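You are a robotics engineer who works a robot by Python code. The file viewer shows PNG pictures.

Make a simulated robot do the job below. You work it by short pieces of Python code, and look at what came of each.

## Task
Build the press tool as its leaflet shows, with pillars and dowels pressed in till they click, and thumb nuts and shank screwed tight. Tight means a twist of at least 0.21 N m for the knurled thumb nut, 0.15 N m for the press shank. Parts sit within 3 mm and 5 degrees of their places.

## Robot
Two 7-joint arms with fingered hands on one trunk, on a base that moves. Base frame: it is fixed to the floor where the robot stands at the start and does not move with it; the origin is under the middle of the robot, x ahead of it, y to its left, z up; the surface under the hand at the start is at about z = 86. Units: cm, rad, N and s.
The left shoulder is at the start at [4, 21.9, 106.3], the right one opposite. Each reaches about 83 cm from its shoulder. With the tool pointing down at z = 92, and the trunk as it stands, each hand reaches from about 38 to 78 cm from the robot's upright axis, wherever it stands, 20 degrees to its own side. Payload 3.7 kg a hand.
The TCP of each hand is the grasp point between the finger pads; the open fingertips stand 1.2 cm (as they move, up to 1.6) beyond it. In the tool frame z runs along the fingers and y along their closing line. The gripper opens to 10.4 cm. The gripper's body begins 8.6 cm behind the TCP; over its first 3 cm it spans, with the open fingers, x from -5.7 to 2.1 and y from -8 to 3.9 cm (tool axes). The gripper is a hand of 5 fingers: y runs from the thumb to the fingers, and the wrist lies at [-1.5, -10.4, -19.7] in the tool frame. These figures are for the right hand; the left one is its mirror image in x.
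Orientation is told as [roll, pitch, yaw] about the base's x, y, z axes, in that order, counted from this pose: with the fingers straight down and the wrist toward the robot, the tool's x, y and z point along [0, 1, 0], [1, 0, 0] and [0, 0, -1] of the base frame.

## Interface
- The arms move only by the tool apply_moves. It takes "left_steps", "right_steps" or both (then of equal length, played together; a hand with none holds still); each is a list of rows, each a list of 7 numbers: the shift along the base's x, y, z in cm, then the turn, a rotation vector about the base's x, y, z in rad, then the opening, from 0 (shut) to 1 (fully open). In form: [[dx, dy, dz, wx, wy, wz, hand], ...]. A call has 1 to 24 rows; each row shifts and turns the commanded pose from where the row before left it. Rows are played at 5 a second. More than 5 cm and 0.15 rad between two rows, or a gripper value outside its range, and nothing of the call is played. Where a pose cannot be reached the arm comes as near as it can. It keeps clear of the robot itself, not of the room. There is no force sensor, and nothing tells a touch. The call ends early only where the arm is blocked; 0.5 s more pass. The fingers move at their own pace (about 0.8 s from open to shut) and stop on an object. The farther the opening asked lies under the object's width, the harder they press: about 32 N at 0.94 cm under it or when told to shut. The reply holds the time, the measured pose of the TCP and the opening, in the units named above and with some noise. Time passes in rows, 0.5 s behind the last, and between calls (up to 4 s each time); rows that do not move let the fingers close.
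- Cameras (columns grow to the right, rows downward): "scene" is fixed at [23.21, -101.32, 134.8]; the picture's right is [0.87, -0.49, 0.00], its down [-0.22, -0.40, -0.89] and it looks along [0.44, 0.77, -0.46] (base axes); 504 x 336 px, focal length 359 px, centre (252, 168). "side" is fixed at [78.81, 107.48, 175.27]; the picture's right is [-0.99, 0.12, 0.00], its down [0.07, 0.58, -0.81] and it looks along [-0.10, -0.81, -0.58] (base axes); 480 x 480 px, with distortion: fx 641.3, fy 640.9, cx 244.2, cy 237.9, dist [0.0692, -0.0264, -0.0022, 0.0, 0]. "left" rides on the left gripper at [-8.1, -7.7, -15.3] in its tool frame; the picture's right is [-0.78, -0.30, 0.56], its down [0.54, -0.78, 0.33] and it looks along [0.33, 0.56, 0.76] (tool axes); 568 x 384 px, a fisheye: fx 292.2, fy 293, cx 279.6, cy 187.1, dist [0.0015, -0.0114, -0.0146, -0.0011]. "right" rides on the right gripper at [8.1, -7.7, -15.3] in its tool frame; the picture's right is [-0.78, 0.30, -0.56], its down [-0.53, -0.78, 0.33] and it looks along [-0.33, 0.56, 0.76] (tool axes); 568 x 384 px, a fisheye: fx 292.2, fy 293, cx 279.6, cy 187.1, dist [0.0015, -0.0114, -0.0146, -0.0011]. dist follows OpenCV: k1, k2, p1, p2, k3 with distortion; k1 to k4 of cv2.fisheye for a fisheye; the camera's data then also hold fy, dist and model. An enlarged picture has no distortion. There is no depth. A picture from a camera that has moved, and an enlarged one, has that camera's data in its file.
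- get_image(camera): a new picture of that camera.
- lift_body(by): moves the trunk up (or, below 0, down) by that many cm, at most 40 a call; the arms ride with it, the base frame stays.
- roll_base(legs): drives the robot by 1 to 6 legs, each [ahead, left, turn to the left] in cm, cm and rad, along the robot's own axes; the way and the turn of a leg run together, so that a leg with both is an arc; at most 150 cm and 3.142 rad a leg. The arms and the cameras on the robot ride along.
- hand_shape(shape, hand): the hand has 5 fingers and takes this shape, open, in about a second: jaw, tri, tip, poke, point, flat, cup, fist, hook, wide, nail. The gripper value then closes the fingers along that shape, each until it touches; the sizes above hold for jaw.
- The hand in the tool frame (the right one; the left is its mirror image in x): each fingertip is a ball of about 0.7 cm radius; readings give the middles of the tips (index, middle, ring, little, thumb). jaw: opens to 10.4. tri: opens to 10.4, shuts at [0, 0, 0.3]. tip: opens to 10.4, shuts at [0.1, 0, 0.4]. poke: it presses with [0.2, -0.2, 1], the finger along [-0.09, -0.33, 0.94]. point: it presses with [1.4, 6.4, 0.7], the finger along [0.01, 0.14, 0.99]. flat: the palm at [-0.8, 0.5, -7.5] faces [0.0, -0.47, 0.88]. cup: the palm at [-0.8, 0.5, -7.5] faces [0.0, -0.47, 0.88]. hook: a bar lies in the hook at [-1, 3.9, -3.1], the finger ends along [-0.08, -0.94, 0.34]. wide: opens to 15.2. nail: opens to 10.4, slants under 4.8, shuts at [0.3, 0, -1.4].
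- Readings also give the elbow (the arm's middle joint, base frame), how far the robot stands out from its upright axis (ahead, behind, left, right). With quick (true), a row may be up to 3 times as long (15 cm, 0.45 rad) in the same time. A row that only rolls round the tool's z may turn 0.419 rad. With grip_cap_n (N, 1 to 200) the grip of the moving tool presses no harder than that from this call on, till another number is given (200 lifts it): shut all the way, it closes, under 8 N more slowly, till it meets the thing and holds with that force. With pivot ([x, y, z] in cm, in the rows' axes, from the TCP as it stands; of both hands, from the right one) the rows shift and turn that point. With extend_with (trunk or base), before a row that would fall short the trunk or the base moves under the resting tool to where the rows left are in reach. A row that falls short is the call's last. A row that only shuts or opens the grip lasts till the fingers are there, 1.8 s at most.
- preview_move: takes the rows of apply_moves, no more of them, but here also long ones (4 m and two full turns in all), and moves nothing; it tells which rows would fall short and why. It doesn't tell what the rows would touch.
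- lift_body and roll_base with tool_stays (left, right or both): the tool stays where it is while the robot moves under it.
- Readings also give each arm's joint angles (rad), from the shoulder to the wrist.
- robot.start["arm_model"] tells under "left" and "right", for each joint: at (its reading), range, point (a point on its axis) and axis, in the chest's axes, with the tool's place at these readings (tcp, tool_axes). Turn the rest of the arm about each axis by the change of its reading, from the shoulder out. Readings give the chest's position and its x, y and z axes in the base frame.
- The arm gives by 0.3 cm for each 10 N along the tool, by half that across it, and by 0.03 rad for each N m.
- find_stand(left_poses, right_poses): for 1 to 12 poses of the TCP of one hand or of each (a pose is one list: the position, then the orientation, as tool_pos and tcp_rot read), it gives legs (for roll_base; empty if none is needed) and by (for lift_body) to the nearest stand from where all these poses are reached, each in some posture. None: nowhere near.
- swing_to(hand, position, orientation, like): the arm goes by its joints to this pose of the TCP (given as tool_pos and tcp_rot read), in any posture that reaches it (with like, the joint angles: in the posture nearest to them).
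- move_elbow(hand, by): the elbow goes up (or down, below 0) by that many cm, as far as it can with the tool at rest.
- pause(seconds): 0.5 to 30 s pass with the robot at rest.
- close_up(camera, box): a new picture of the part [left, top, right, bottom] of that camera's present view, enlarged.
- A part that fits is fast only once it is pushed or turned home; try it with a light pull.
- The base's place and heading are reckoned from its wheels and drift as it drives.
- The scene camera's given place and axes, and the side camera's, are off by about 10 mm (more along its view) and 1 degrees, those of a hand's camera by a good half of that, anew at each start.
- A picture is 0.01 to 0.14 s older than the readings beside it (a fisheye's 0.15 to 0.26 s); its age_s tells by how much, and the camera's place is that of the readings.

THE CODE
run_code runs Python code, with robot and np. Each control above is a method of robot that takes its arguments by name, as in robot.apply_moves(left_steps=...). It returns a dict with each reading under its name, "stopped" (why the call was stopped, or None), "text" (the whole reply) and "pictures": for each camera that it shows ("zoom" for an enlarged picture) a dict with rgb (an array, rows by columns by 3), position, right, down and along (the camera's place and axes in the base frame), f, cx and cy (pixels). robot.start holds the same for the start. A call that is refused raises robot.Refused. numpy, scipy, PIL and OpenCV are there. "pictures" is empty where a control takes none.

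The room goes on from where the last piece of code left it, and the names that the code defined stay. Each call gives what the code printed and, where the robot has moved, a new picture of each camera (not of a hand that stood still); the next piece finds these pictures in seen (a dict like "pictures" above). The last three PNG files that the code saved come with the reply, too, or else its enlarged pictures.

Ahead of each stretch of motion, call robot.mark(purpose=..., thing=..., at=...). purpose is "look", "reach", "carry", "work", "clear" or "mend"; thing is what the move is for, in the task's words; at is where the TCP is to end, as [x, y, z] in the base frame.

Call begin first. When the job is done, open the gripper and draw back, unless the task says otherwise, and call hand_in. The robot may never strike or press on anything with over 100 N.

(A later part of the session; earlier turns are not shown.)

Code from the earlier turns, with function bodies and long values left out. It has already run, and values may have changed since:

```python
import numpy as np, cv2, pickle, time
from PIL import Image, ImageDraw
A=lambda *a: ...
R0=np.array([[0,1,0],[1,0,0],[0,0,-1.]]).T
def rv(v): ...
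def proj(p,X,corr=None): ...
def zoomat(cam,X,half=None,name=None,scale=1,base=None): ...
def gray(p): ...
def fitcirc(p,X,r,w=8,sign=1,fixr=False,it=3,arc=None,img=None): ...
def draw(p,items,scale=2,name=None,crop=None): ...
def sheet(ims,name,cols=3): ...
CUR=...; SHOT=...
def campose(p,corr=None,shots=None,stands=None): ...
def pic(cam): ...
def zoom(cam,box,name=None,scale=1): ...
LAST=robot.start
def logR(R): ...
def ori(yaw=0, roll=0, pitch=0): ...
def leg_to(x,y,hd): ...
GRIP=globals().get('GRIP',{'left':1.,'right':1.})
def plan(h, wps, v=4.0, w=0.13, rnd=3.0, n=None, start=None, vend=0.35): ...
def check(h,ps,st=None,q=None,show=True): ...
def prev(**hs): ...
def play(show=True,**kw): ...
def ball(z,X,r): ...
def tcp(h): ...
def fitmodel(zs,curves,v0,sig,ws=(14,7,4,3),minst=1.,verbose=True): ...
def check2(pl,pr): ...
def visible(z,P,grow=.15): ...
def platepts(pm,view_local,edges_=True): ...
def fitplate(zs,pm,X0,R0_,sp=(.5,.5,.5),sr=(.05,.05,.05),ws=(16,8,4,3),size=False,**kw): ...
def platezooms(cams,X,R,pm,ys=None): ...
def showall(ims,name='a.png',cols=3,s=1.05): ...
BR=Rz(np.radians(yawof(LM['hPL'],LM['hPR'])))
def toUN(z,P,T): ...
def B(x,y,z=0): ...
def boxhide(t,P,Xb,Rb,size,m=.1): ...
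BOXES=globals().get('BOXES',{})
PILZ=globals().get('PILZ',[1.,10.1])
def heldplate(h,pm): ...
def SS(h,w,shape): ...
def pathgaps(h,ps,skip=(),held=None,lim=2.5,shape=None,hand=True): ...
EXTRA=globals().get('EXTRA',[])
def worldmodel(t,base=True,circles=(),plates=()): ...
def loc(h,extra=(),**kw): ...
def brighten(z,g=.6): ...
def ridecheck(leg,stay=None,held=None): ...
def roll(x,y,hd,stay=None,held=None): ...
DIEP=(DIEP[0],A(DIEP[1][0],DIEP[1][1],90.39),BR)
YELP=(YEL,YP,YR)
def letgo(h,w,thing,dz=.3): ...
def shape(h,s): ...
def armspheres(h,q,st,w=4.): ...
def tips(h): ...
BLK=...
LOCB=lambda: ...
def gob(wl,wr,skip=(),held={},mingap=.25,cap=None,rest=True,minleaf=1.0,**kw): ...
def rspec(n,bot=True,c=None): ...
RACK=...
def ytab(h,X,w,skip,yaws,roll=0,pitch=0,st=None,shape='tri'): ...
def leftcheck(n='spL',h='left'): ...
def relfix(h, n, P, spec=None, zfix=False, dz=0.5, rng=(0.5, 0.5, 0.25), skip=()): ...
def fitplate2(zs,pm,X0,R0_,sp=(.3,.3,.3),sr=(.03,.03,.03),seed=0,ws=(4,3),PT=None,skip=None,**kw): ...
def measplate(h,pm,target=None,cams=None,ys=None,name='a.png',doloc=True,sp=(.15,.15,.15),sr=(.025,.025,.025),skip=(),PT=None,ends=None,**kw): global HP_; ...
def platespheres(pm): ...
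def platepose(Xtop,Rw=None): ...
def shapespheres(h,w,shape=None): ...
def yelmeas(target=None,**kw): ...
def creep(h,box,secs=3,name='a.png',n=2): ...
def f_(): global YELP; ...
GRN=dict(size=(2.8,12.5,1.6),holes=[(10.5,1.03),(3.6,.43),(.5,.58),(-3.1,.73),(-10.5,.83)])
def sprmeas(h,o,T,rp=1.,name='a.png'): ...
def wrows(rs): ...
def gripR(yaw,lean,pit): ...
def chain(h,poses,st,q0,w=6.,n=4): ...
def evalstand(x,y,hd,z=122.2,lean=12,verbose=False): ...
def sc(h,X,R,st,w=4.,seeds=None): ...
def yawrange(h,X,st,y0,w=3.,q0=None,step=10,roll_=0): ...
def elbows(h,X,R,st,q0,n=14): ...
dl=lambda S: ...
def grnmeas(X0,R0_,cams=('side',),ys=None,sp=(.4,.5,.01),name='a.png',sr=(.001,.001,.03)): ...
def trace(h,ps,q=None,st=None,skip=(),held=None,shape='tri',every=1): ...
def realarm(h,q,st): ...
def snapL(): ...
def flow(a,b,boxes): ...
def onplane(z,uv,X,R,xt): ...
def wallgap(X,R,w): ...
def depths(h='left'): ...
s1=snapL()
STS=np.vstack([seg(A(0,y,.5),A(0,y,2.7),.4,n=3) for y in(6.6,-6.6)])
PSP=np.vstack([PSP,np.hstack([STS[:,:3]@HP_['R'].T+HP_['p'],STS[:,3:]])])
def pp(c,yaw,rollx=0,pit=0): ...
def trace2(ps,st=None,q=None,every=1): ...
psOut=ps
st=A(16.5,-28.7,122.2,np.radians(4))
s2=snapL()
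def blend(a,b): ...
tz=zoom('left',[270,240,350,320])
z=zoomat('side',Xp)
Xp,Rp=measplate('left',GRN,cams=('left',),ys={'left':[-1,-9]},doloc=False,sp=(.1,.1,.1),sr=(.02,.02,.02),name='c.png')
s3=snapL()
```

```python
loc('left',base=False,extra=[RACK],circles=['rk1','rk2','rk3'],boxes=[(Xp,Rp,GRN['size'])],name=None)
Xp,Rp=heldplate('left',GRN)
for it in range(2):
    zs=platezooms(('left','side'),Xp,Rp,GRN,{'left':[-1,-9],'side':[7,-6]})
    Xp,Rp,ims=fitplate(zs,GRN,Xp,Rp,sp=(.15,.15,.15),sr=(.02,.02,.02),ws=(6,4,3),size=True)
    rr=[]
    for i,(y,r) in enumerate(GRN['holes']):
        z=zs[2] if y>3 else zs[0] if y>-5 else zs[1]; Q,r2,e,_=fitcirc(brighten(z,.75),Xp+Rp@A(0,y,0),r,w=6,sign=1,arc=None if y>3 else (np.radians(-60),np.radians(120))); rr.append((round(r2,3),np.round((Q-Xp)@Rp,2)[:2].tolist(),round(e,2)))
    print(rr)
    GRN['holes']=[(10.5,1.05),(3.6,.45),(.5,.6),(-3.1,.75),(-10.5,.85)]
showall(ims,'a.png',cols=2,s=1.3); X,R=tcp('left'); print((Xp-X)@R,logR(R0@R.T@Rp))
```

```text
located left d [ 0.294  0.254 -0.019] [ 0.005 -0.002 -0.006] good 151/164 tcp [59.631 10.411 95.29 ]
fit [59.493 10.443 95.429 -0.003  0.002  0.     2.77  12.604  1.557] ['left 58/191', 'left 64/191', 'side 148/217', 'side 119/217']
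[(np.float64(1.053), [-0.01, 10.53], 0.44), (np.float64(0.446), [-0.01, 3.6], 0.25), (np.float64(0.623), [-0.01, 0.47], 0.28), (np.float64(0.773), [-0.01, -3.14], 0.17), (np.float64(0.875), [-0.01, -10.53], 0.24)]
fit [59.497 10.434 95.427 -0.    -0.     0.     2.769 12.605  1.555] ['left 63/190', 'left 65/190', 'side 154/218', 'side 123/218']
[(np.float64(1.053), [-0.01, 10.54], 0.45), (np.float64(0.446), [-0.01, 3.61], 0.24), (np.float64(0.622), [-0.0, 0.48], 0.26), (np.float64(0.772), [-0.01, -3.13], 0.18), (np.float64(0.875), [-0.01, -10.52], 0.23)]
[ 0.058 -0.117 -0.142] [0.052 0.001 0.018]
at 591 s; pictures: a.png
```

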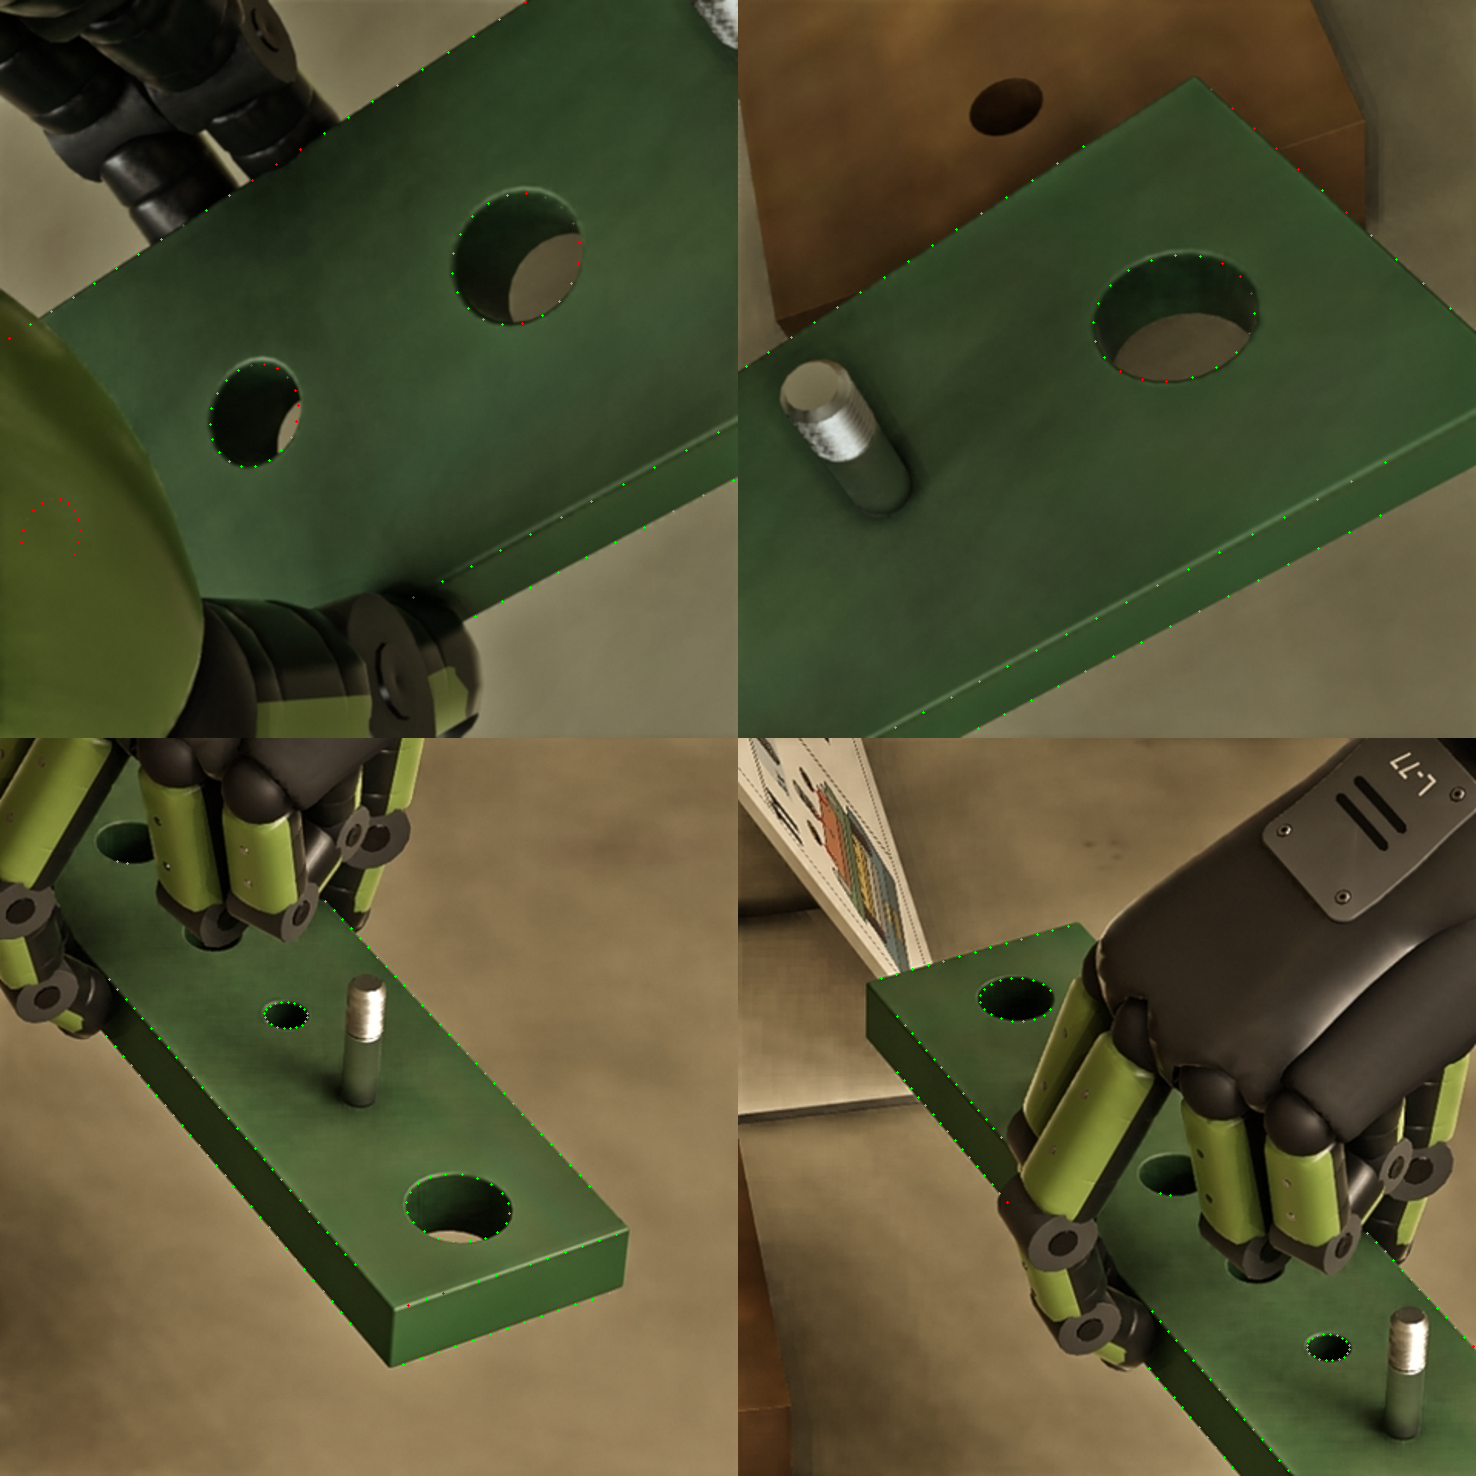

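```python
GRN['size']=(2.77,12.6,1.58); HP_=dict(p=(Xp-X)@R,R=R.T@Rp)
PSP=np.vstack([platespheres(GRN),np.hstack([STS[:,:3]@HP_['R'].T+HP_['p'],STS[:,3:]])])
wps=[(*pp((57.5,-5,101.5),12),None),(*pp((55,-20,103.3),3),None),(*pp(B(.2,3,14.1),-1.2),None),(*pp(B(0,0,12.85),-1.19),None,1.)]
ps=plan('left',wps,rnd=5,v=3,w=.08); check('left',ps); g=pathgaps('left',ps,held=PSP); d=check2(ps,[(*tcp('right'),GRIP['right'])])
XR,RR=tcp('right'); SR_=SS('right',3.2,'tri'); PW=PSP[:,:3]@ps[-1][1].T+ps[-1][0]; print('plate to right hand',(np.linalg.norm(PW[:,None]-(SR_[:,:3]@RR.T+XR)[None],axis=2)-SR_[:,3]).min())
assert d>1.2 and min(v[0] for v in g.values())>.4 and prev(left=ps)
play(left=ps,show=False); print(LAST['left_grip_width'],LAST['left_fingertips'],LAST['left_joint angles'])
GT=B(0,0,10.5)
def gmeas(target=GT,cams=('left','right','scene','side'),name='a.png',lname=None,sp=(.12,.12,.12),sr=(.012,.012,.012)):
    Xp,Rp=heldplate('left',GRN); bx=[(Xp,Rp,GRN['size'])]
    if 'right' in cams: loc('right',plates=[DIEP,YELP],boxes=bx,name=None)
    return measplate('left',GRN,target=target,cams=cams,ys={'left':[-1,-9],'right':[-9],'scene':[-10],'side':[9]},plates=[DIEP,YELP],extra=[BLK,(A(58.275,-58.445,86),[('all',1.4,.5)])],name=name,sp=sp,sr=sr)
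Xp,Rp=gmeas(sp=(.2,.2,.2),sr=(.02,.02,.02))
```

```text
left 21 rows {'leaf': (10.3, 6), 'wall': (36.41, 0), 'chest': (5.33, 21), 'armz': (109.64, 0), '-err': (-0.01, 21), 'jm': (0.14, 9)} q [ 1.524 -0.153 -1.57   1.885  0.899 -1.765  1.878] elb [ 51.126 -10.031 120.486]
gaps left {'PR': (1.22, 20), 'PL': (1.37, 21)}
arm-arm (9.4, 21)
plate to right hand 5.466342956638526
preview: ['every row is in reach']
4.0 [[-0.95, 3.18, 0.42], [0.82, 3.16, 0.38], [2.49, -0.53, -6.52], [3.75, -0.55, -7.03], [0.15, -3.3, 0.28]] [1.578, -0.147, -1.592, 1.915, 0.944, -1.744, 1.93]
located right d [-0.053 -0.073 -0.017] [-0.     0.001 -0.   ] good 221/256 tcp [ 51.2   -61.312 104.8  ]
located left d [0.39  0.181 0.006] [-0.004  0.015 -0.004] good 253/332 tcp [ 51.922 -40.889 101.553]
fit [-0.039 -0.051 -0.038  0.017 -0.012  0.   ] ['left 59/93', 'left 67/79', 'right 49/176', 'scene 24/34', 'side 159/191']
held [ 0.008 -0.154 -0.101] [ 0.069 -0.01   0.018] plate [ 51.771 -40.869 101.655] rot [0.011 0.003 0.003]
 ends [array([-0.109, -0.229,  0.918]), array([-0.052, -0.227,  0.681])]
at 597 s; pictures: scene, left, side, a.png
```

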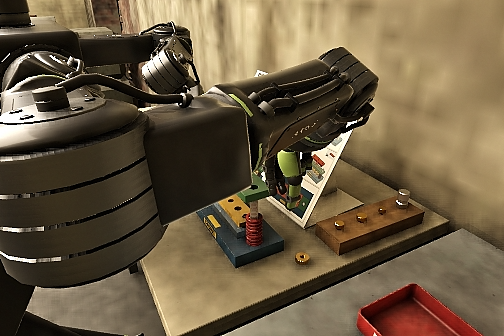

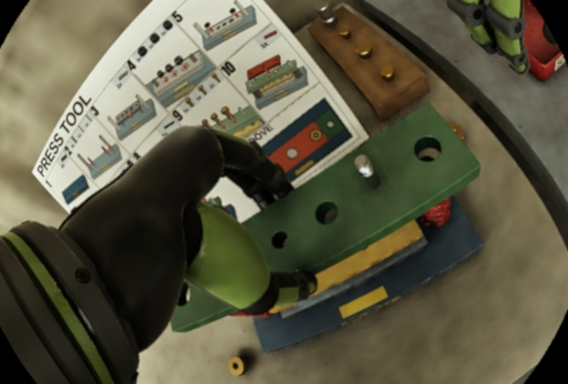

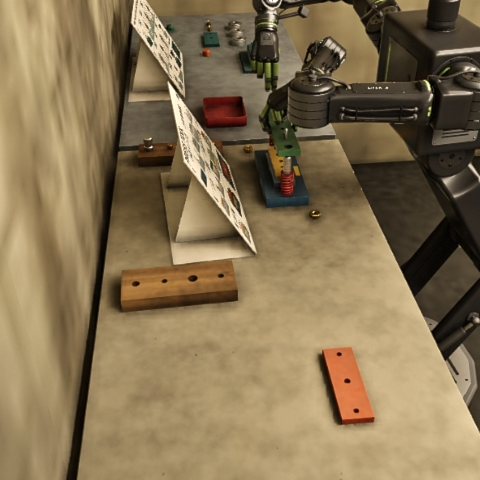

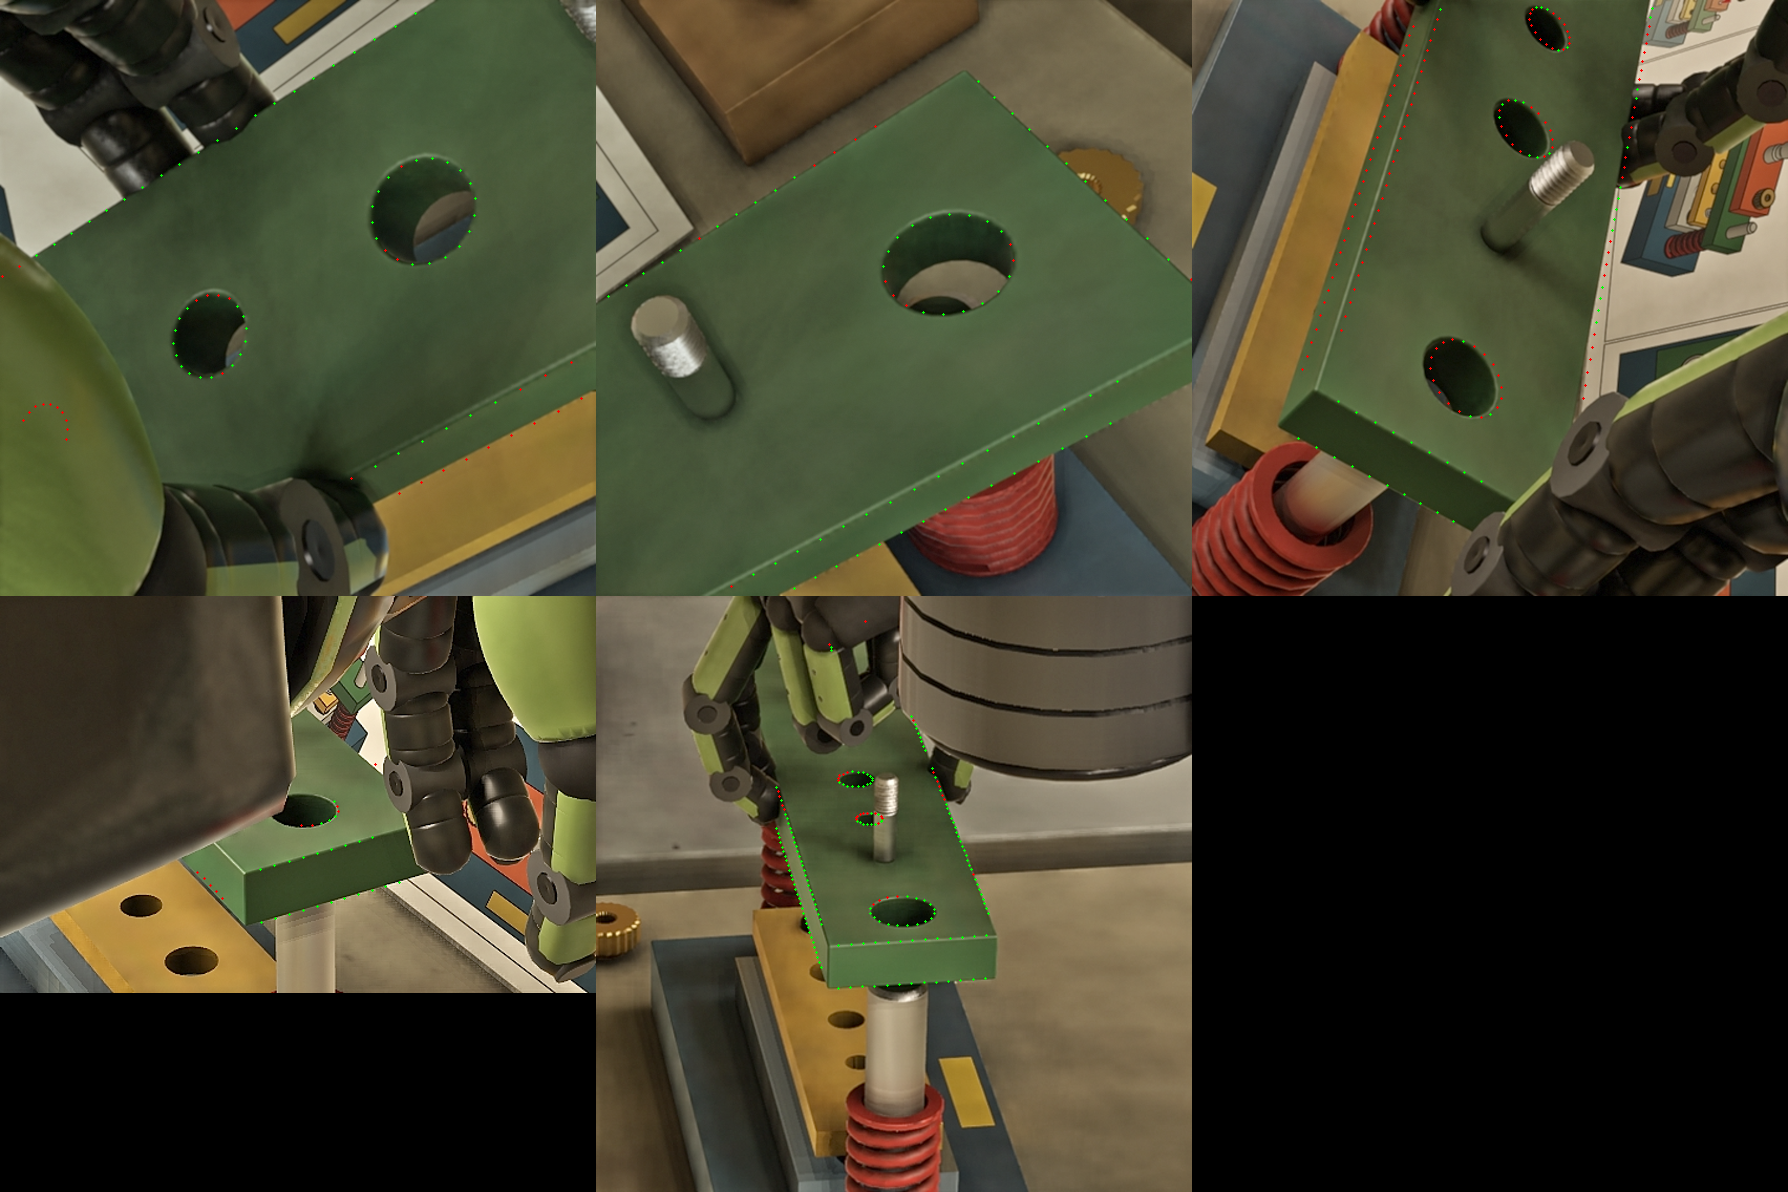

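```python
code='''
def staticpts(t,plates=(),extra=(),base=True,circles=()):
    EXTRA[:]=list(extra)
    try: return worldmodel(t,base,circles,plates)
    finally: EXTRA[:]=[]
def joint(zs,objPT,X0,R0_,boxes,sp=(.15,.15,.15),sr=(.015,.015,.015),plates=(),extra=(),ws=(8,5,3,3),name='a.png',selfhide=None,cols=3,size=1.05,base=True,gam=.75):
    # objPT(z)->P,T in the object's frame; fits the object's pose and every camera's small error together
    zs=[brighten(z,gam) for z in zs if z is not None]; cams=sorted({z['cam'] for z in zs}); off={}; v0=[0.]*6; sig=[*sp,*sr]; mean=[0.]*6
    for c in cams:
        off[c]=len(v0)
        if c in('left','right'): SHOT.setdefault(CUR[c],np.zeros(6)); v0+=list(SHOT[CUR[c]]); sig+=[.003,.003,.003,.12,.12,.12]
        else: v0+=[0,0]; sig+=[.0012,.0012]
    D=[]
    for z in zs:
        Rc,t=campose(z); H,W=z['rgb'].shape[:2]
        def inside(P): U=proj(z,P); return (U[:,0]>4)&(U[:,0]<W-4)&(U[:,1]>4)&(U[:,1]<H-4)&(((P-t)@Rc)[:,2]>0)
        Ps,Ts=staticpts(t,plates,extra,base); m=inside(Ps)
        if m.any(): m[m]=visible(z,Ps[m],.2,-.12)
        for bx in list(BOXES.values())+list(boxes): m&=~boxhide(t,Ps,*bx)
        Po,To=objPT(z); Pw=Po@R0_.T+X0; mo=inside(Pw)
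        if mo.any(): mo[mo]=visible(z,Pw[mo],.15)
        if selfhide is not None and mo.any(): mo[mo]=~selfhide(z,Pw[mo])
        if m.sum()+mo.sum()>5: D.append((z,Ps[m],Ts[m],Po[mo],To[mo]))
    def cur(i,z,v):
        c=z['cam']; o=off[c]; R=rv(v[3:6])@R0_; d=D[i]
        if c in('left','right'): SHOT[CUR[c]]=v[o:o+6]
        U,N=toUN(z,np.vstack([d[1],d[3]@R.T+X0+v[:3]]),np.vstack([d[2],d[4]@R.T]))
        return (U if c in('left','right') else U+v[o:o+2]*z['f']),N
    v,ims=fitmodel([d[0] for d in D],cur,v0,sig,ws=ws,verbose=False)
    for c in cams:
        if c in('left','right'): SHOT[CUR[c]]=v[off[c]:off[c]+6].copy()
    print('joint d',v[:6],{c:np.round(v[off[c]:off[c]+(6 if c in('left','right') else 2)],4).tolist() for c in cams},['%s %d/%d'%(z['cam'],len(it[0][1]),len(it[0][1])+len(it[1][1])) for z,it in ims])
    if name: showall(ims,name,cols=cols,s=size)
    return X0+v[:3],rv(v[3:6])@R0_
'''
open('lib19.py','w').write(code); exec(code)
def pills(z0,z1):
    return [(B(0,10.5,0),[('sil',z0,z1,.995)]),(B(0,-10.5,0),[('sil',z0,z1,.795)])]
SPRX=[(B(0,10.5,0),[('near',6.,1.63,70)]),(B(0,-10.5,0),[('near',6.,1.63,70)])][:0]
def gjoint(target=GT,name='a.png',ws=(8,5,3,3)):
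    global HP_
    Xp,Rp=heldplate('left',GRN); bL=pic('left'); bR=pic('right')
    zs=[zoomat('left',Xp+Rp@A(0,-1,0),62,base=bL),zoomat('left',Xp+Rp@A(0,-9,0),62,base=bL),zoomat('left',B(-4,-4,0),62,base=bL),zoomat('left',B(-4,8,0),62,base=bL),
        zoomat('right',Xp+Rp@A(-1,-9,-2),62,base=bR),zoomat('right',B(-3,-6,0),62,base=bR),zoomat('scene',B(0,-10.5,9)),zoomat('side',B(0,10.5,8))]
    Xp,Rp=joint(zs,lambda z:platepts(GRN,(campose(z)[1]-Xp)@Rp),Xp,Rp,[(Xp,Rp,GRN['size'])],plates=[DIEP,YELP],extra=pills(6.3,10.1)+[BLK],name=name,ws=ws,cols=4,size=.82)
    X,R=tcp('left'); HP_=dict(p=(Xp-X)@R,R=R.T@Rp); print('held',HP_['p'],logR(R0@HP_['R']),'rot',logR(BR.T@Rp),'ends',[((Xp+Rp@A(0,y,-1.58))-target)@BR-A(0,y,0) for y in(10.5,-10.5)]); return Xp,Rp
SHOT[CUR['left']]=A(0,.004,-.002,.25,.15,0); HP_=dict(p=A(.058,-.117,-.142),R=R0.T@rv([.052,.001,.018]))
for k in range(2): Xp,Rp=gjoint(ws=(14,8,5,3) if k==0 else (5,3,3))
```

```text
joint d [ 0.003 -0.041 -0.068  0.008 -0.01  -0.008] {'left': [0.0, -0.0013, -0.003, 0.2326, 0.1382, 0.0201], 'right': [-0.0013, 0.0007, -0.0005, -0.0707, -0.0802, 0.0264], 'scene': [0.0002, -0.0001], 'side': [-0.0001, -0.0]} ['left 84/114', 'left 96/105', 'left 158/191', 'left 106/122', 'right 369/401', 'right 273/319', 'scene 263/272', 'side 574/605']
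held [ 0.034 -0.096 -0.054] [ 0.06  -0.003  0.01 ] rot [ 0.007 -0.006 -0.003] ends [array([-0.127, -0.26 ,  0.834]), array([-0.198, -0.259,  0.691])]
joint d [-0.002  0.005 -0.002  0.    -0.001 -0.   ] {'left': [-0.0007, -0.0014, -0.003, 0.2359, 0.149, 0.0178], 'right': [-0.0013, 0.0007, -0.0008, -0.0762, -0.0954, 0.0428], 'scene': [0.0002, -0.0001], 'side': [-0.0001, -0.0]} ['left 91/115', 'left 98/105', 'left 158/193', 'left 111/124', 'right 366/395', 'right 281/317', 'scene 244/257', 'side 576/603']
held [ 0.028 -0.101 -0.054] [ 0.061 -0.004  0.01 ] rot [ 0.007 -0.007 -0.003] ends [array([-0.126, -0.255,  0.835]), array([-0.199, -0.254,  0.686])]
at 597 s; pictures: a.png
```

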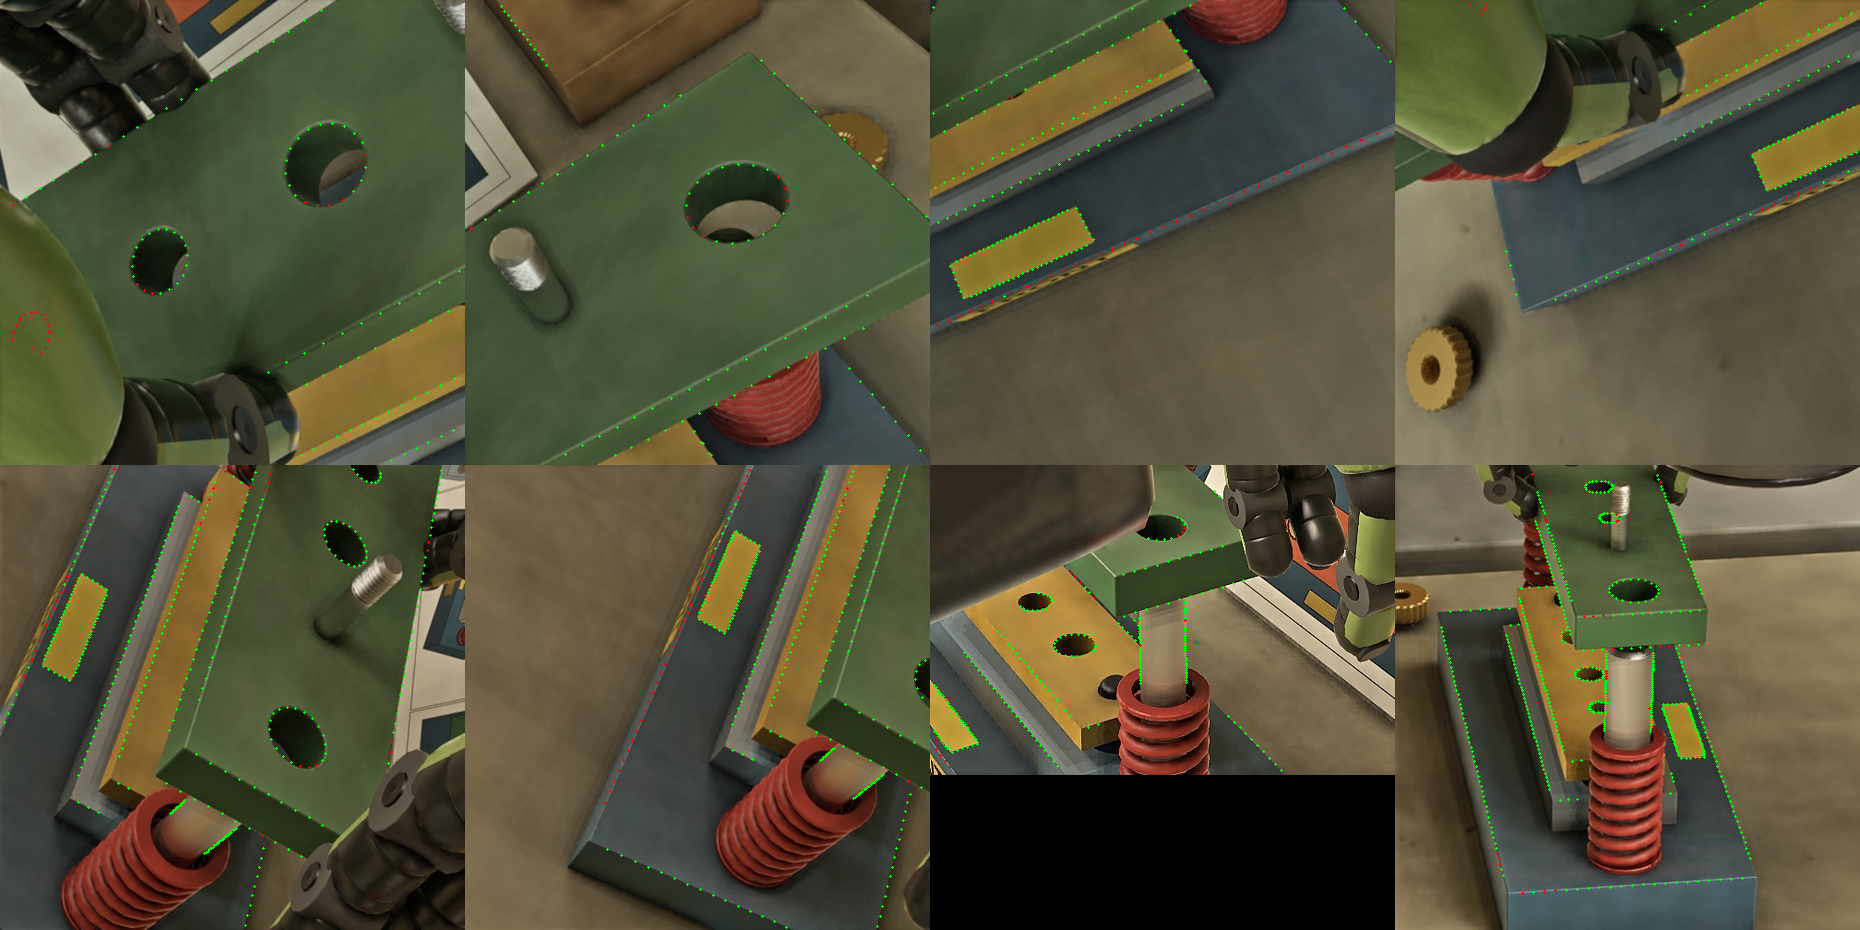

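```python
def gnudge(Xp,Rp,ztop,k=1.,n=2,kr=1.):
    X,R=tcp('left'); dR=rv(kr*logR(BR@Rp.T)); T=B(0,0,ztop); T[:2]=Xp[:2]+k*(T[:2]-Xp[:2]); sh=SHOT[CUR['left']].copy(); sr=SHOT[CUR['right']].copy()
    play(left=plan('left',[(T-dR@(Xp-X),dR@R,None,.5)],rnd=0,n=n),show=False); SHOT[CUR['left']]=sh; SHOT[CUR['right']]=sr
gnudge(Xp,Rp,10.5+1.58+.22,k=.9)
Xp,Rp=gjoint(ws=(14,8,5,3)); Xp,Rp=gjoint(ws=(5,3,3)); print(depths())
```

```text
joint d [ 0.131  0.096 -0.027  0.003  0.031  0.001] {'left': [-0.0009, 0.0014, -0.0013, 0.3468, 0.2391, -0.0218], 'right': [-0.0042, 0.0015, -0.0005, -0.0638, -0.0548, 0.1035], 'scene': [0.0002, -0.0002], 'side': [-0.0001, -0.0]} ['left 74/115', 'left 79/103', 'left 151/192', 'left 100/122', 'right 353/396', 'right 273/315', 'scene 243/254', 'side 554/581']
held [ 0.033 -0.08  -0.066] [0.063 0.025 0.011] rot [ 0.003  0.029 -0.002] ends [array([0.053, 0.019, 0.258]), array([0.   , 0.019, 0.202])]
joint d [ 0.002  0.006 -0.001  0.     0.     0.   ] {'left': [-0.0015, 0.0018, -0.0015, 0.3521, 0.2477, -0.0318], 'right': [-0.0045, 0.0017, -0.0006, -0.0617, -0.0506, 0.1087], 'scene': [0.0002, -0.0002], 'side': [-0.0001, -0.0]} ['left 75/115', 'left 84/103', 'left 159/190', 'left 101/119', 'right 354/397', 'right 276/317', 'scene 245/256', 'side 544/571']
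held [ 0.03  -0.084 -0.074] [0.064 0.025 0.011] rot [ 0.003  0.03  -0.002] ends [array([0.053, 0.025, 0.258]), array([0.003, 0.025, 0.199])]
[[ 3.262 -1.044 -0.349]
 [ 3.263  0.725 -0.422]
 [-3.205  0.131 -0.442]]
at 598 s; pictures: scene, left, side, a.png
```

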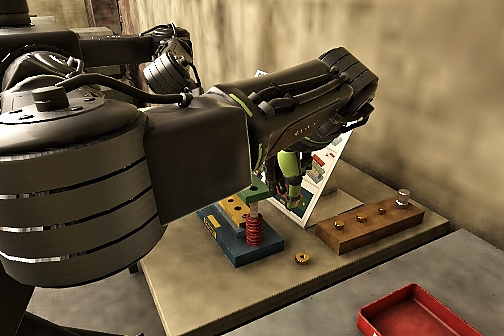

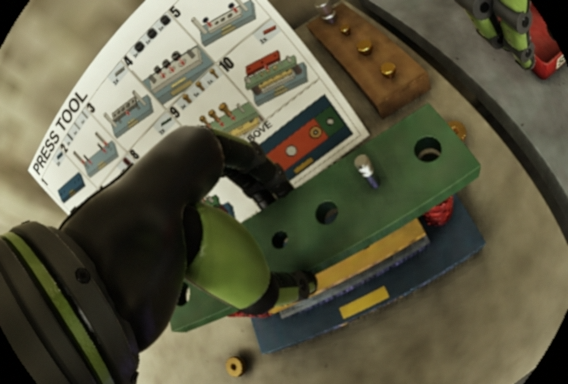

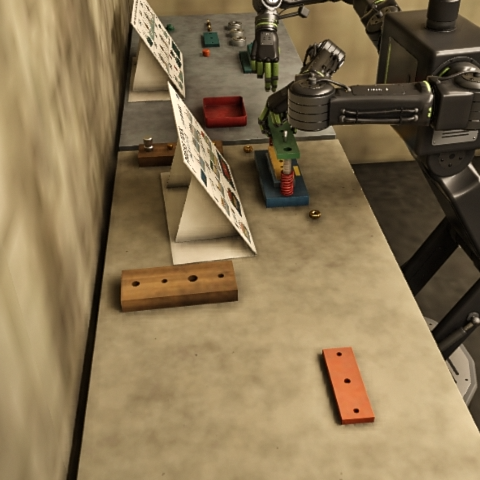

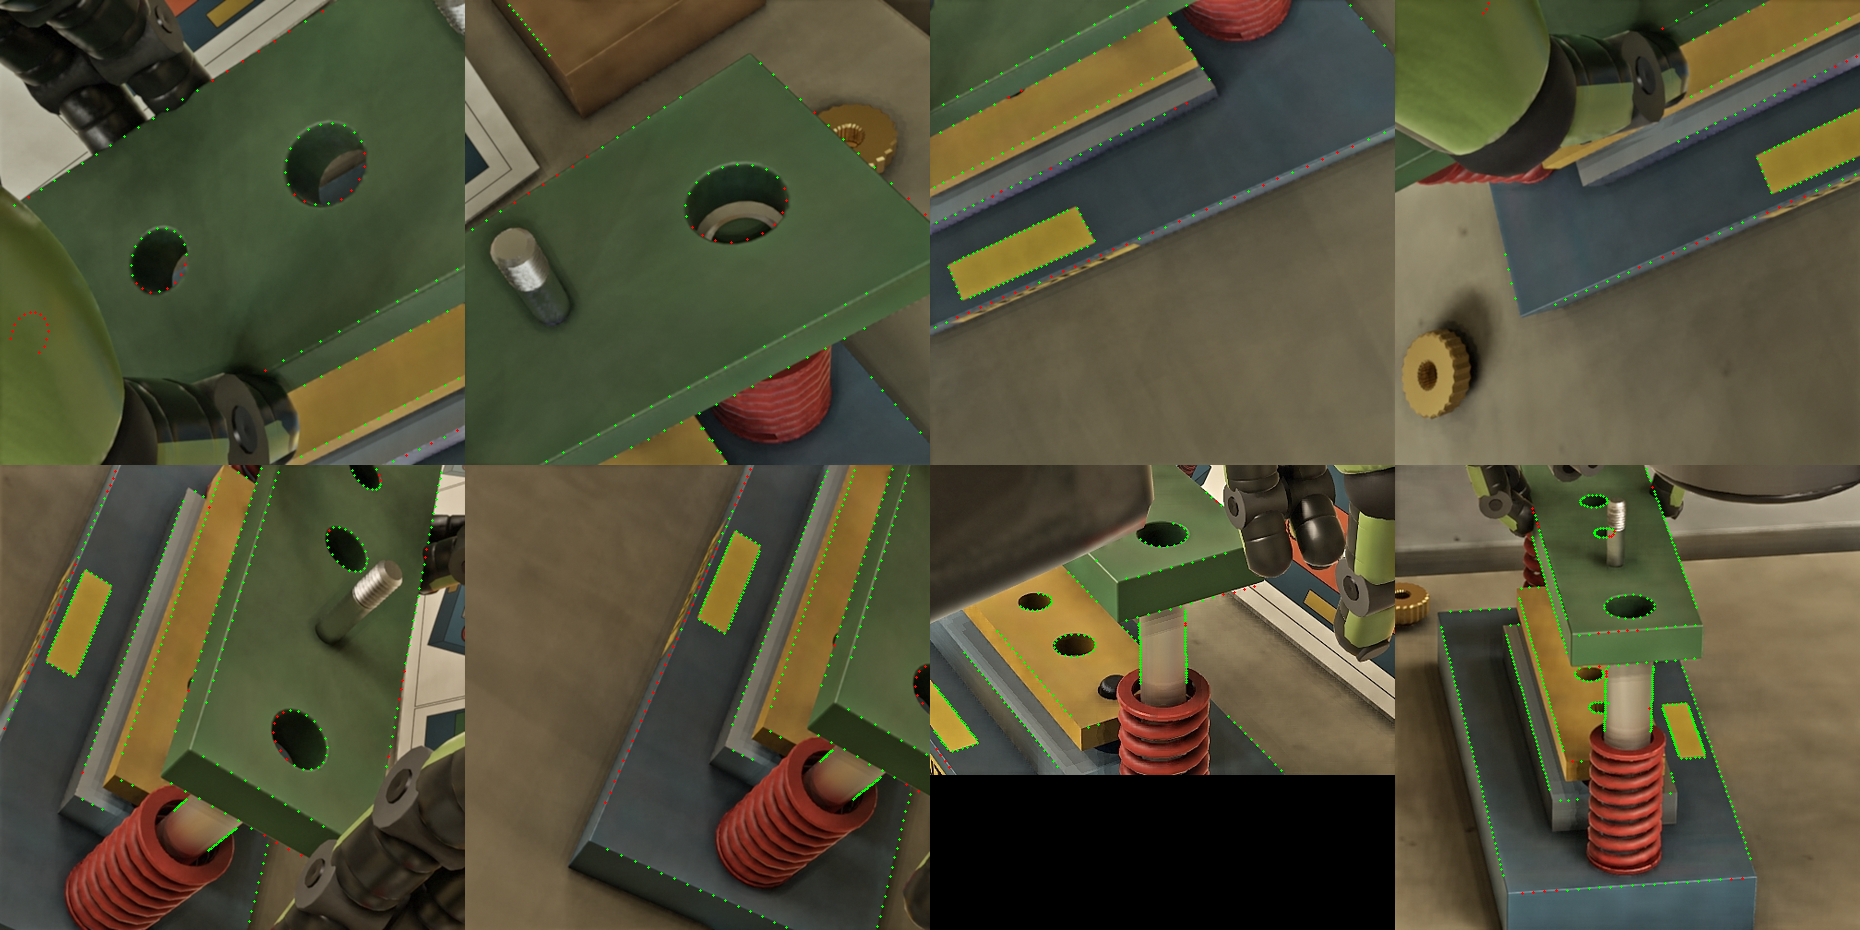

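```python
sh=SHOT[CUR['left']].copy(); sr=SHOT[CUR['right']].copy()
play(left=wrows([[-.03,-.02,-.15,0,-.008,0,0],[0,0,-.2,0,-.006,0,0],[0,0,-.25,0,0,0,0],[0,0,-.3,0,0,0,0],[0,0,-.4,0,0,0,0]]),show=False); SHOT[CUR['left']]=sh; SHOT[CUR['right']]=sr
Xp,Rp=gjoint(ws=(14,8,5,3)); Xp,Rp=gjoint(ws=(5,3,3)); print(depths())
```

```text
joint d [-0.266 -0.042  0.077  0.002 -0.001 -0.   ] {'left': [-0.0015, 0.0076, -0.0039, 0.1037, 0.2042, 0.0325], 'right': [-0.0015, 0.0027, -0.0, -0.0265, -0.0696, 0.0153], 'scene': [0.0002, -0.0002], 'side': [-0.0001, -0.0]} ['left 70/112', 'left 78/96', 'left 141/178', 'left 95/107', 'right 323/365', 'right 256/302', 'scene 223/241', 'side 501/522']
held [ 0.032 -0.101 -0.087] [0.066 0.018 0.013] rot [ 0.001  0.018 -0.003] ends [array([ 0.054,  0.042, -1.139]), array([-0.01 ,  0.042, -1.169])]
joint d [ 0.001  0.    -0.     0.    -0.001  0.   ] {'left': [-0.0019, 0.0079, -0.004, 0.1048, 0.2072, 0.0321], 'right': [-0.0014, 0.003, 0.0001, -0.0234, -0.0628, 0.0043], 'scene': [0.0002, -0.0002], 'side': [-0.0001, -0.0]} ['left 73/115', 'left 77/95', 'left 146/183', 'left 87/108', 'right 336/374', 'right 255/301', 'scene 233/241', 'side 508/525']
held [ 0.029 -0.101 -0.087] [0.066 0.017 0.014] rot [ 0.002  0.017 -0.003] ends [array([ 0.055,  0.042, -1.138]), array([-0.006,  0.043, -1.17 ])]
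[[ 3.275 -1.053 -0.384]
 [ 3.279  0.716 -0.461]
 [-3.19   0.138 -0.431]]
at 600 s; pictures: scene, left, side, a.png
```

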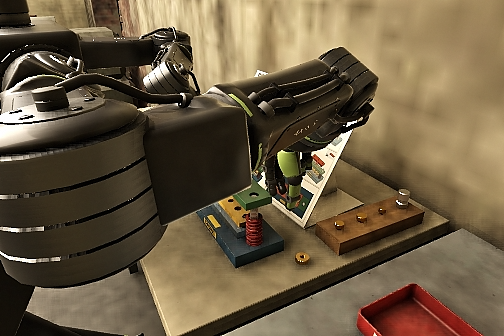

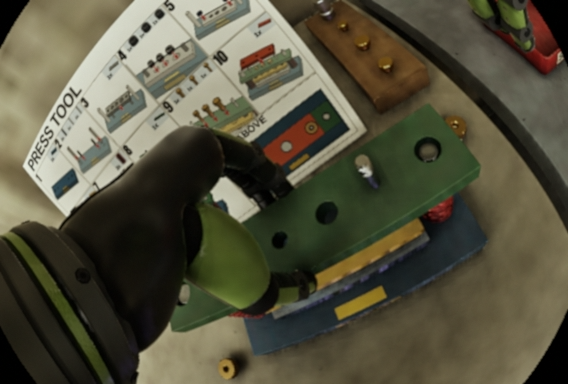

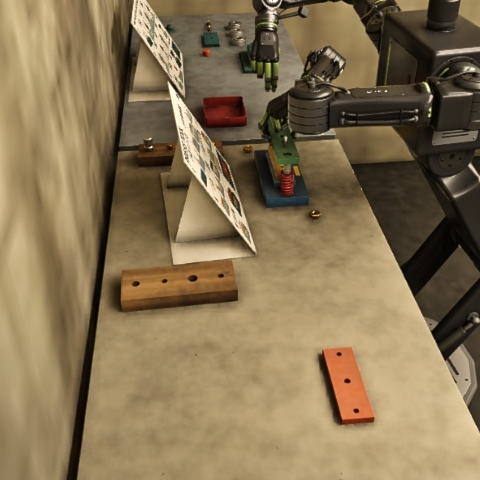

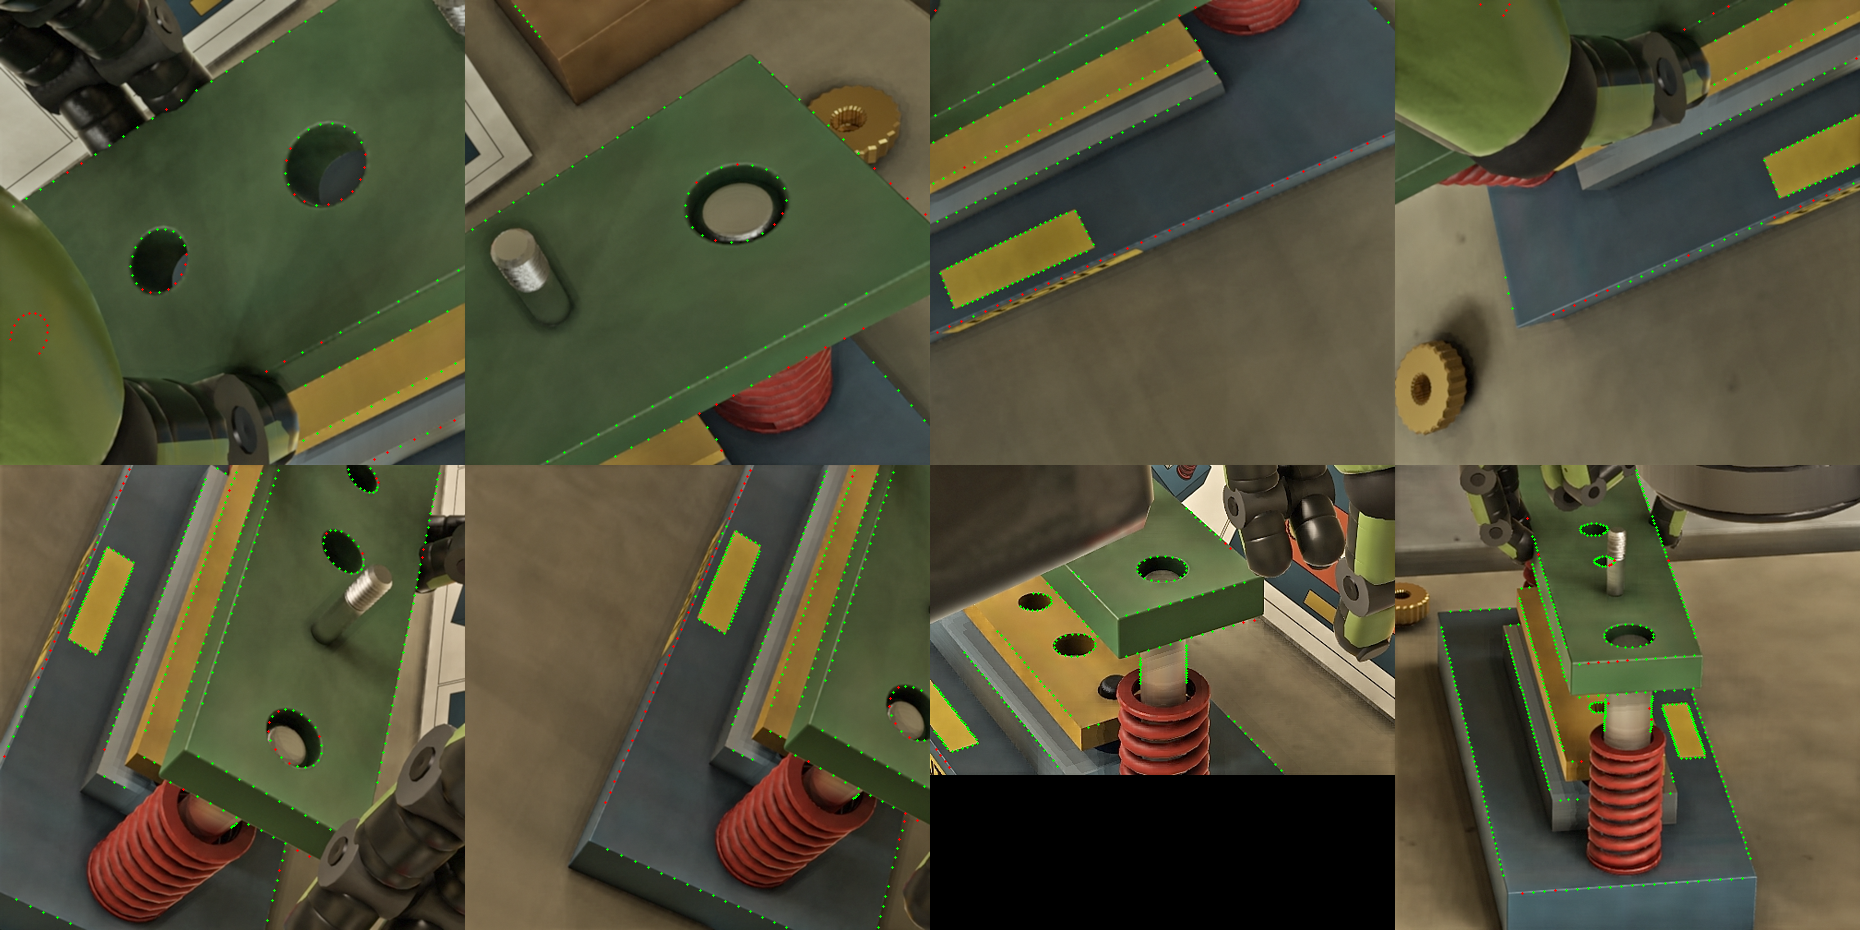

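```python
sh=SHOT[CUR['left']].copy(); sr=SHOT[CUR['right']].copy()
play(left=wrows([[-.03,-.03,-.4,0,-.006,0,0]]+[[0,0,-.55,0,0,0,0]]*4+[[0,0,-.4,0,0,0,0],[0,0,-.3,0,0,0,0],[0,0,-.2,0,0,0,0]]),show=False); SHOT[CUR['left']]=sh; SHOT[CUR['right']]=sr
PILZ[:]=[7.9,10.1]; _p=pills; pills=lambda a,b:_p(7.9,10.1)
Xp,Rp=gjoint(B(0,0,6),ws=(14,8,5,3)); Xp,Rp=gjoint(B(0,0,6),ws=(5,3,3)); print(depths()); pills=_p
```

```text
joint d [ 0.078 -0.082 -0.057  0.     0.002 -0.   ] {'left': [-0.0011, 0.0016, -0.0026, 0.1916, 0.1299, -0.0351], 'right': [-0.0023, 0.0026, -0.0019, -0.0553, -0.0863, 0.0589], 'scene': [0.0002, -0.0001], 'side': [-0.0001, -0.0]} ['left 64/109', 'left 116/129', 'left 114/149', 'left 63/72', 'right 338/385', 'right 291/345', 'scene 223/237', 'side 376/410']
held [ 0.023 -0.11  -0.098] [0.066 0.025 0.012] rot [ 0.001  0.014 -0.001] ends [array([ 0.013, -0.054,  0.046]), array([-0.004, -0.054,  0.024])]
joint d [-0.001  0.003 -0.006 -0.    -0.     0.001] {'left': [-0.0003, 0.0001, -0.0011, 0.1824, 0.1292, -0.0296], 'right': [-0.0024, 0.0029, -0.0019, -0.0524, -0.0759, 0.0479], 'scene': [0.0002, -0.0001], 'side': [-0.0001, -0.0001]} ['left 68/107', 'left 114/128', 'left 121/149', 'left 60/71', 'right 328/384', 'right 292/343', 'scene 231/241', 'side 380/417']
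held [ 0.027 -0.102 -0.086] [0.064 0.026 0.011] rot [ 0.001  0.014 -0.   ] ends [array([ 0.006, -0.052,  0.037]), array([ 0.001, -0.052,  0.02 ])]
[[ 3.254 -1.006 -0.418]
 [ 3.282  0.726 -0.429]
 [-3.186  0.132 -0.458]]
at 603 s; pictures: scene, left, side, a.png
```

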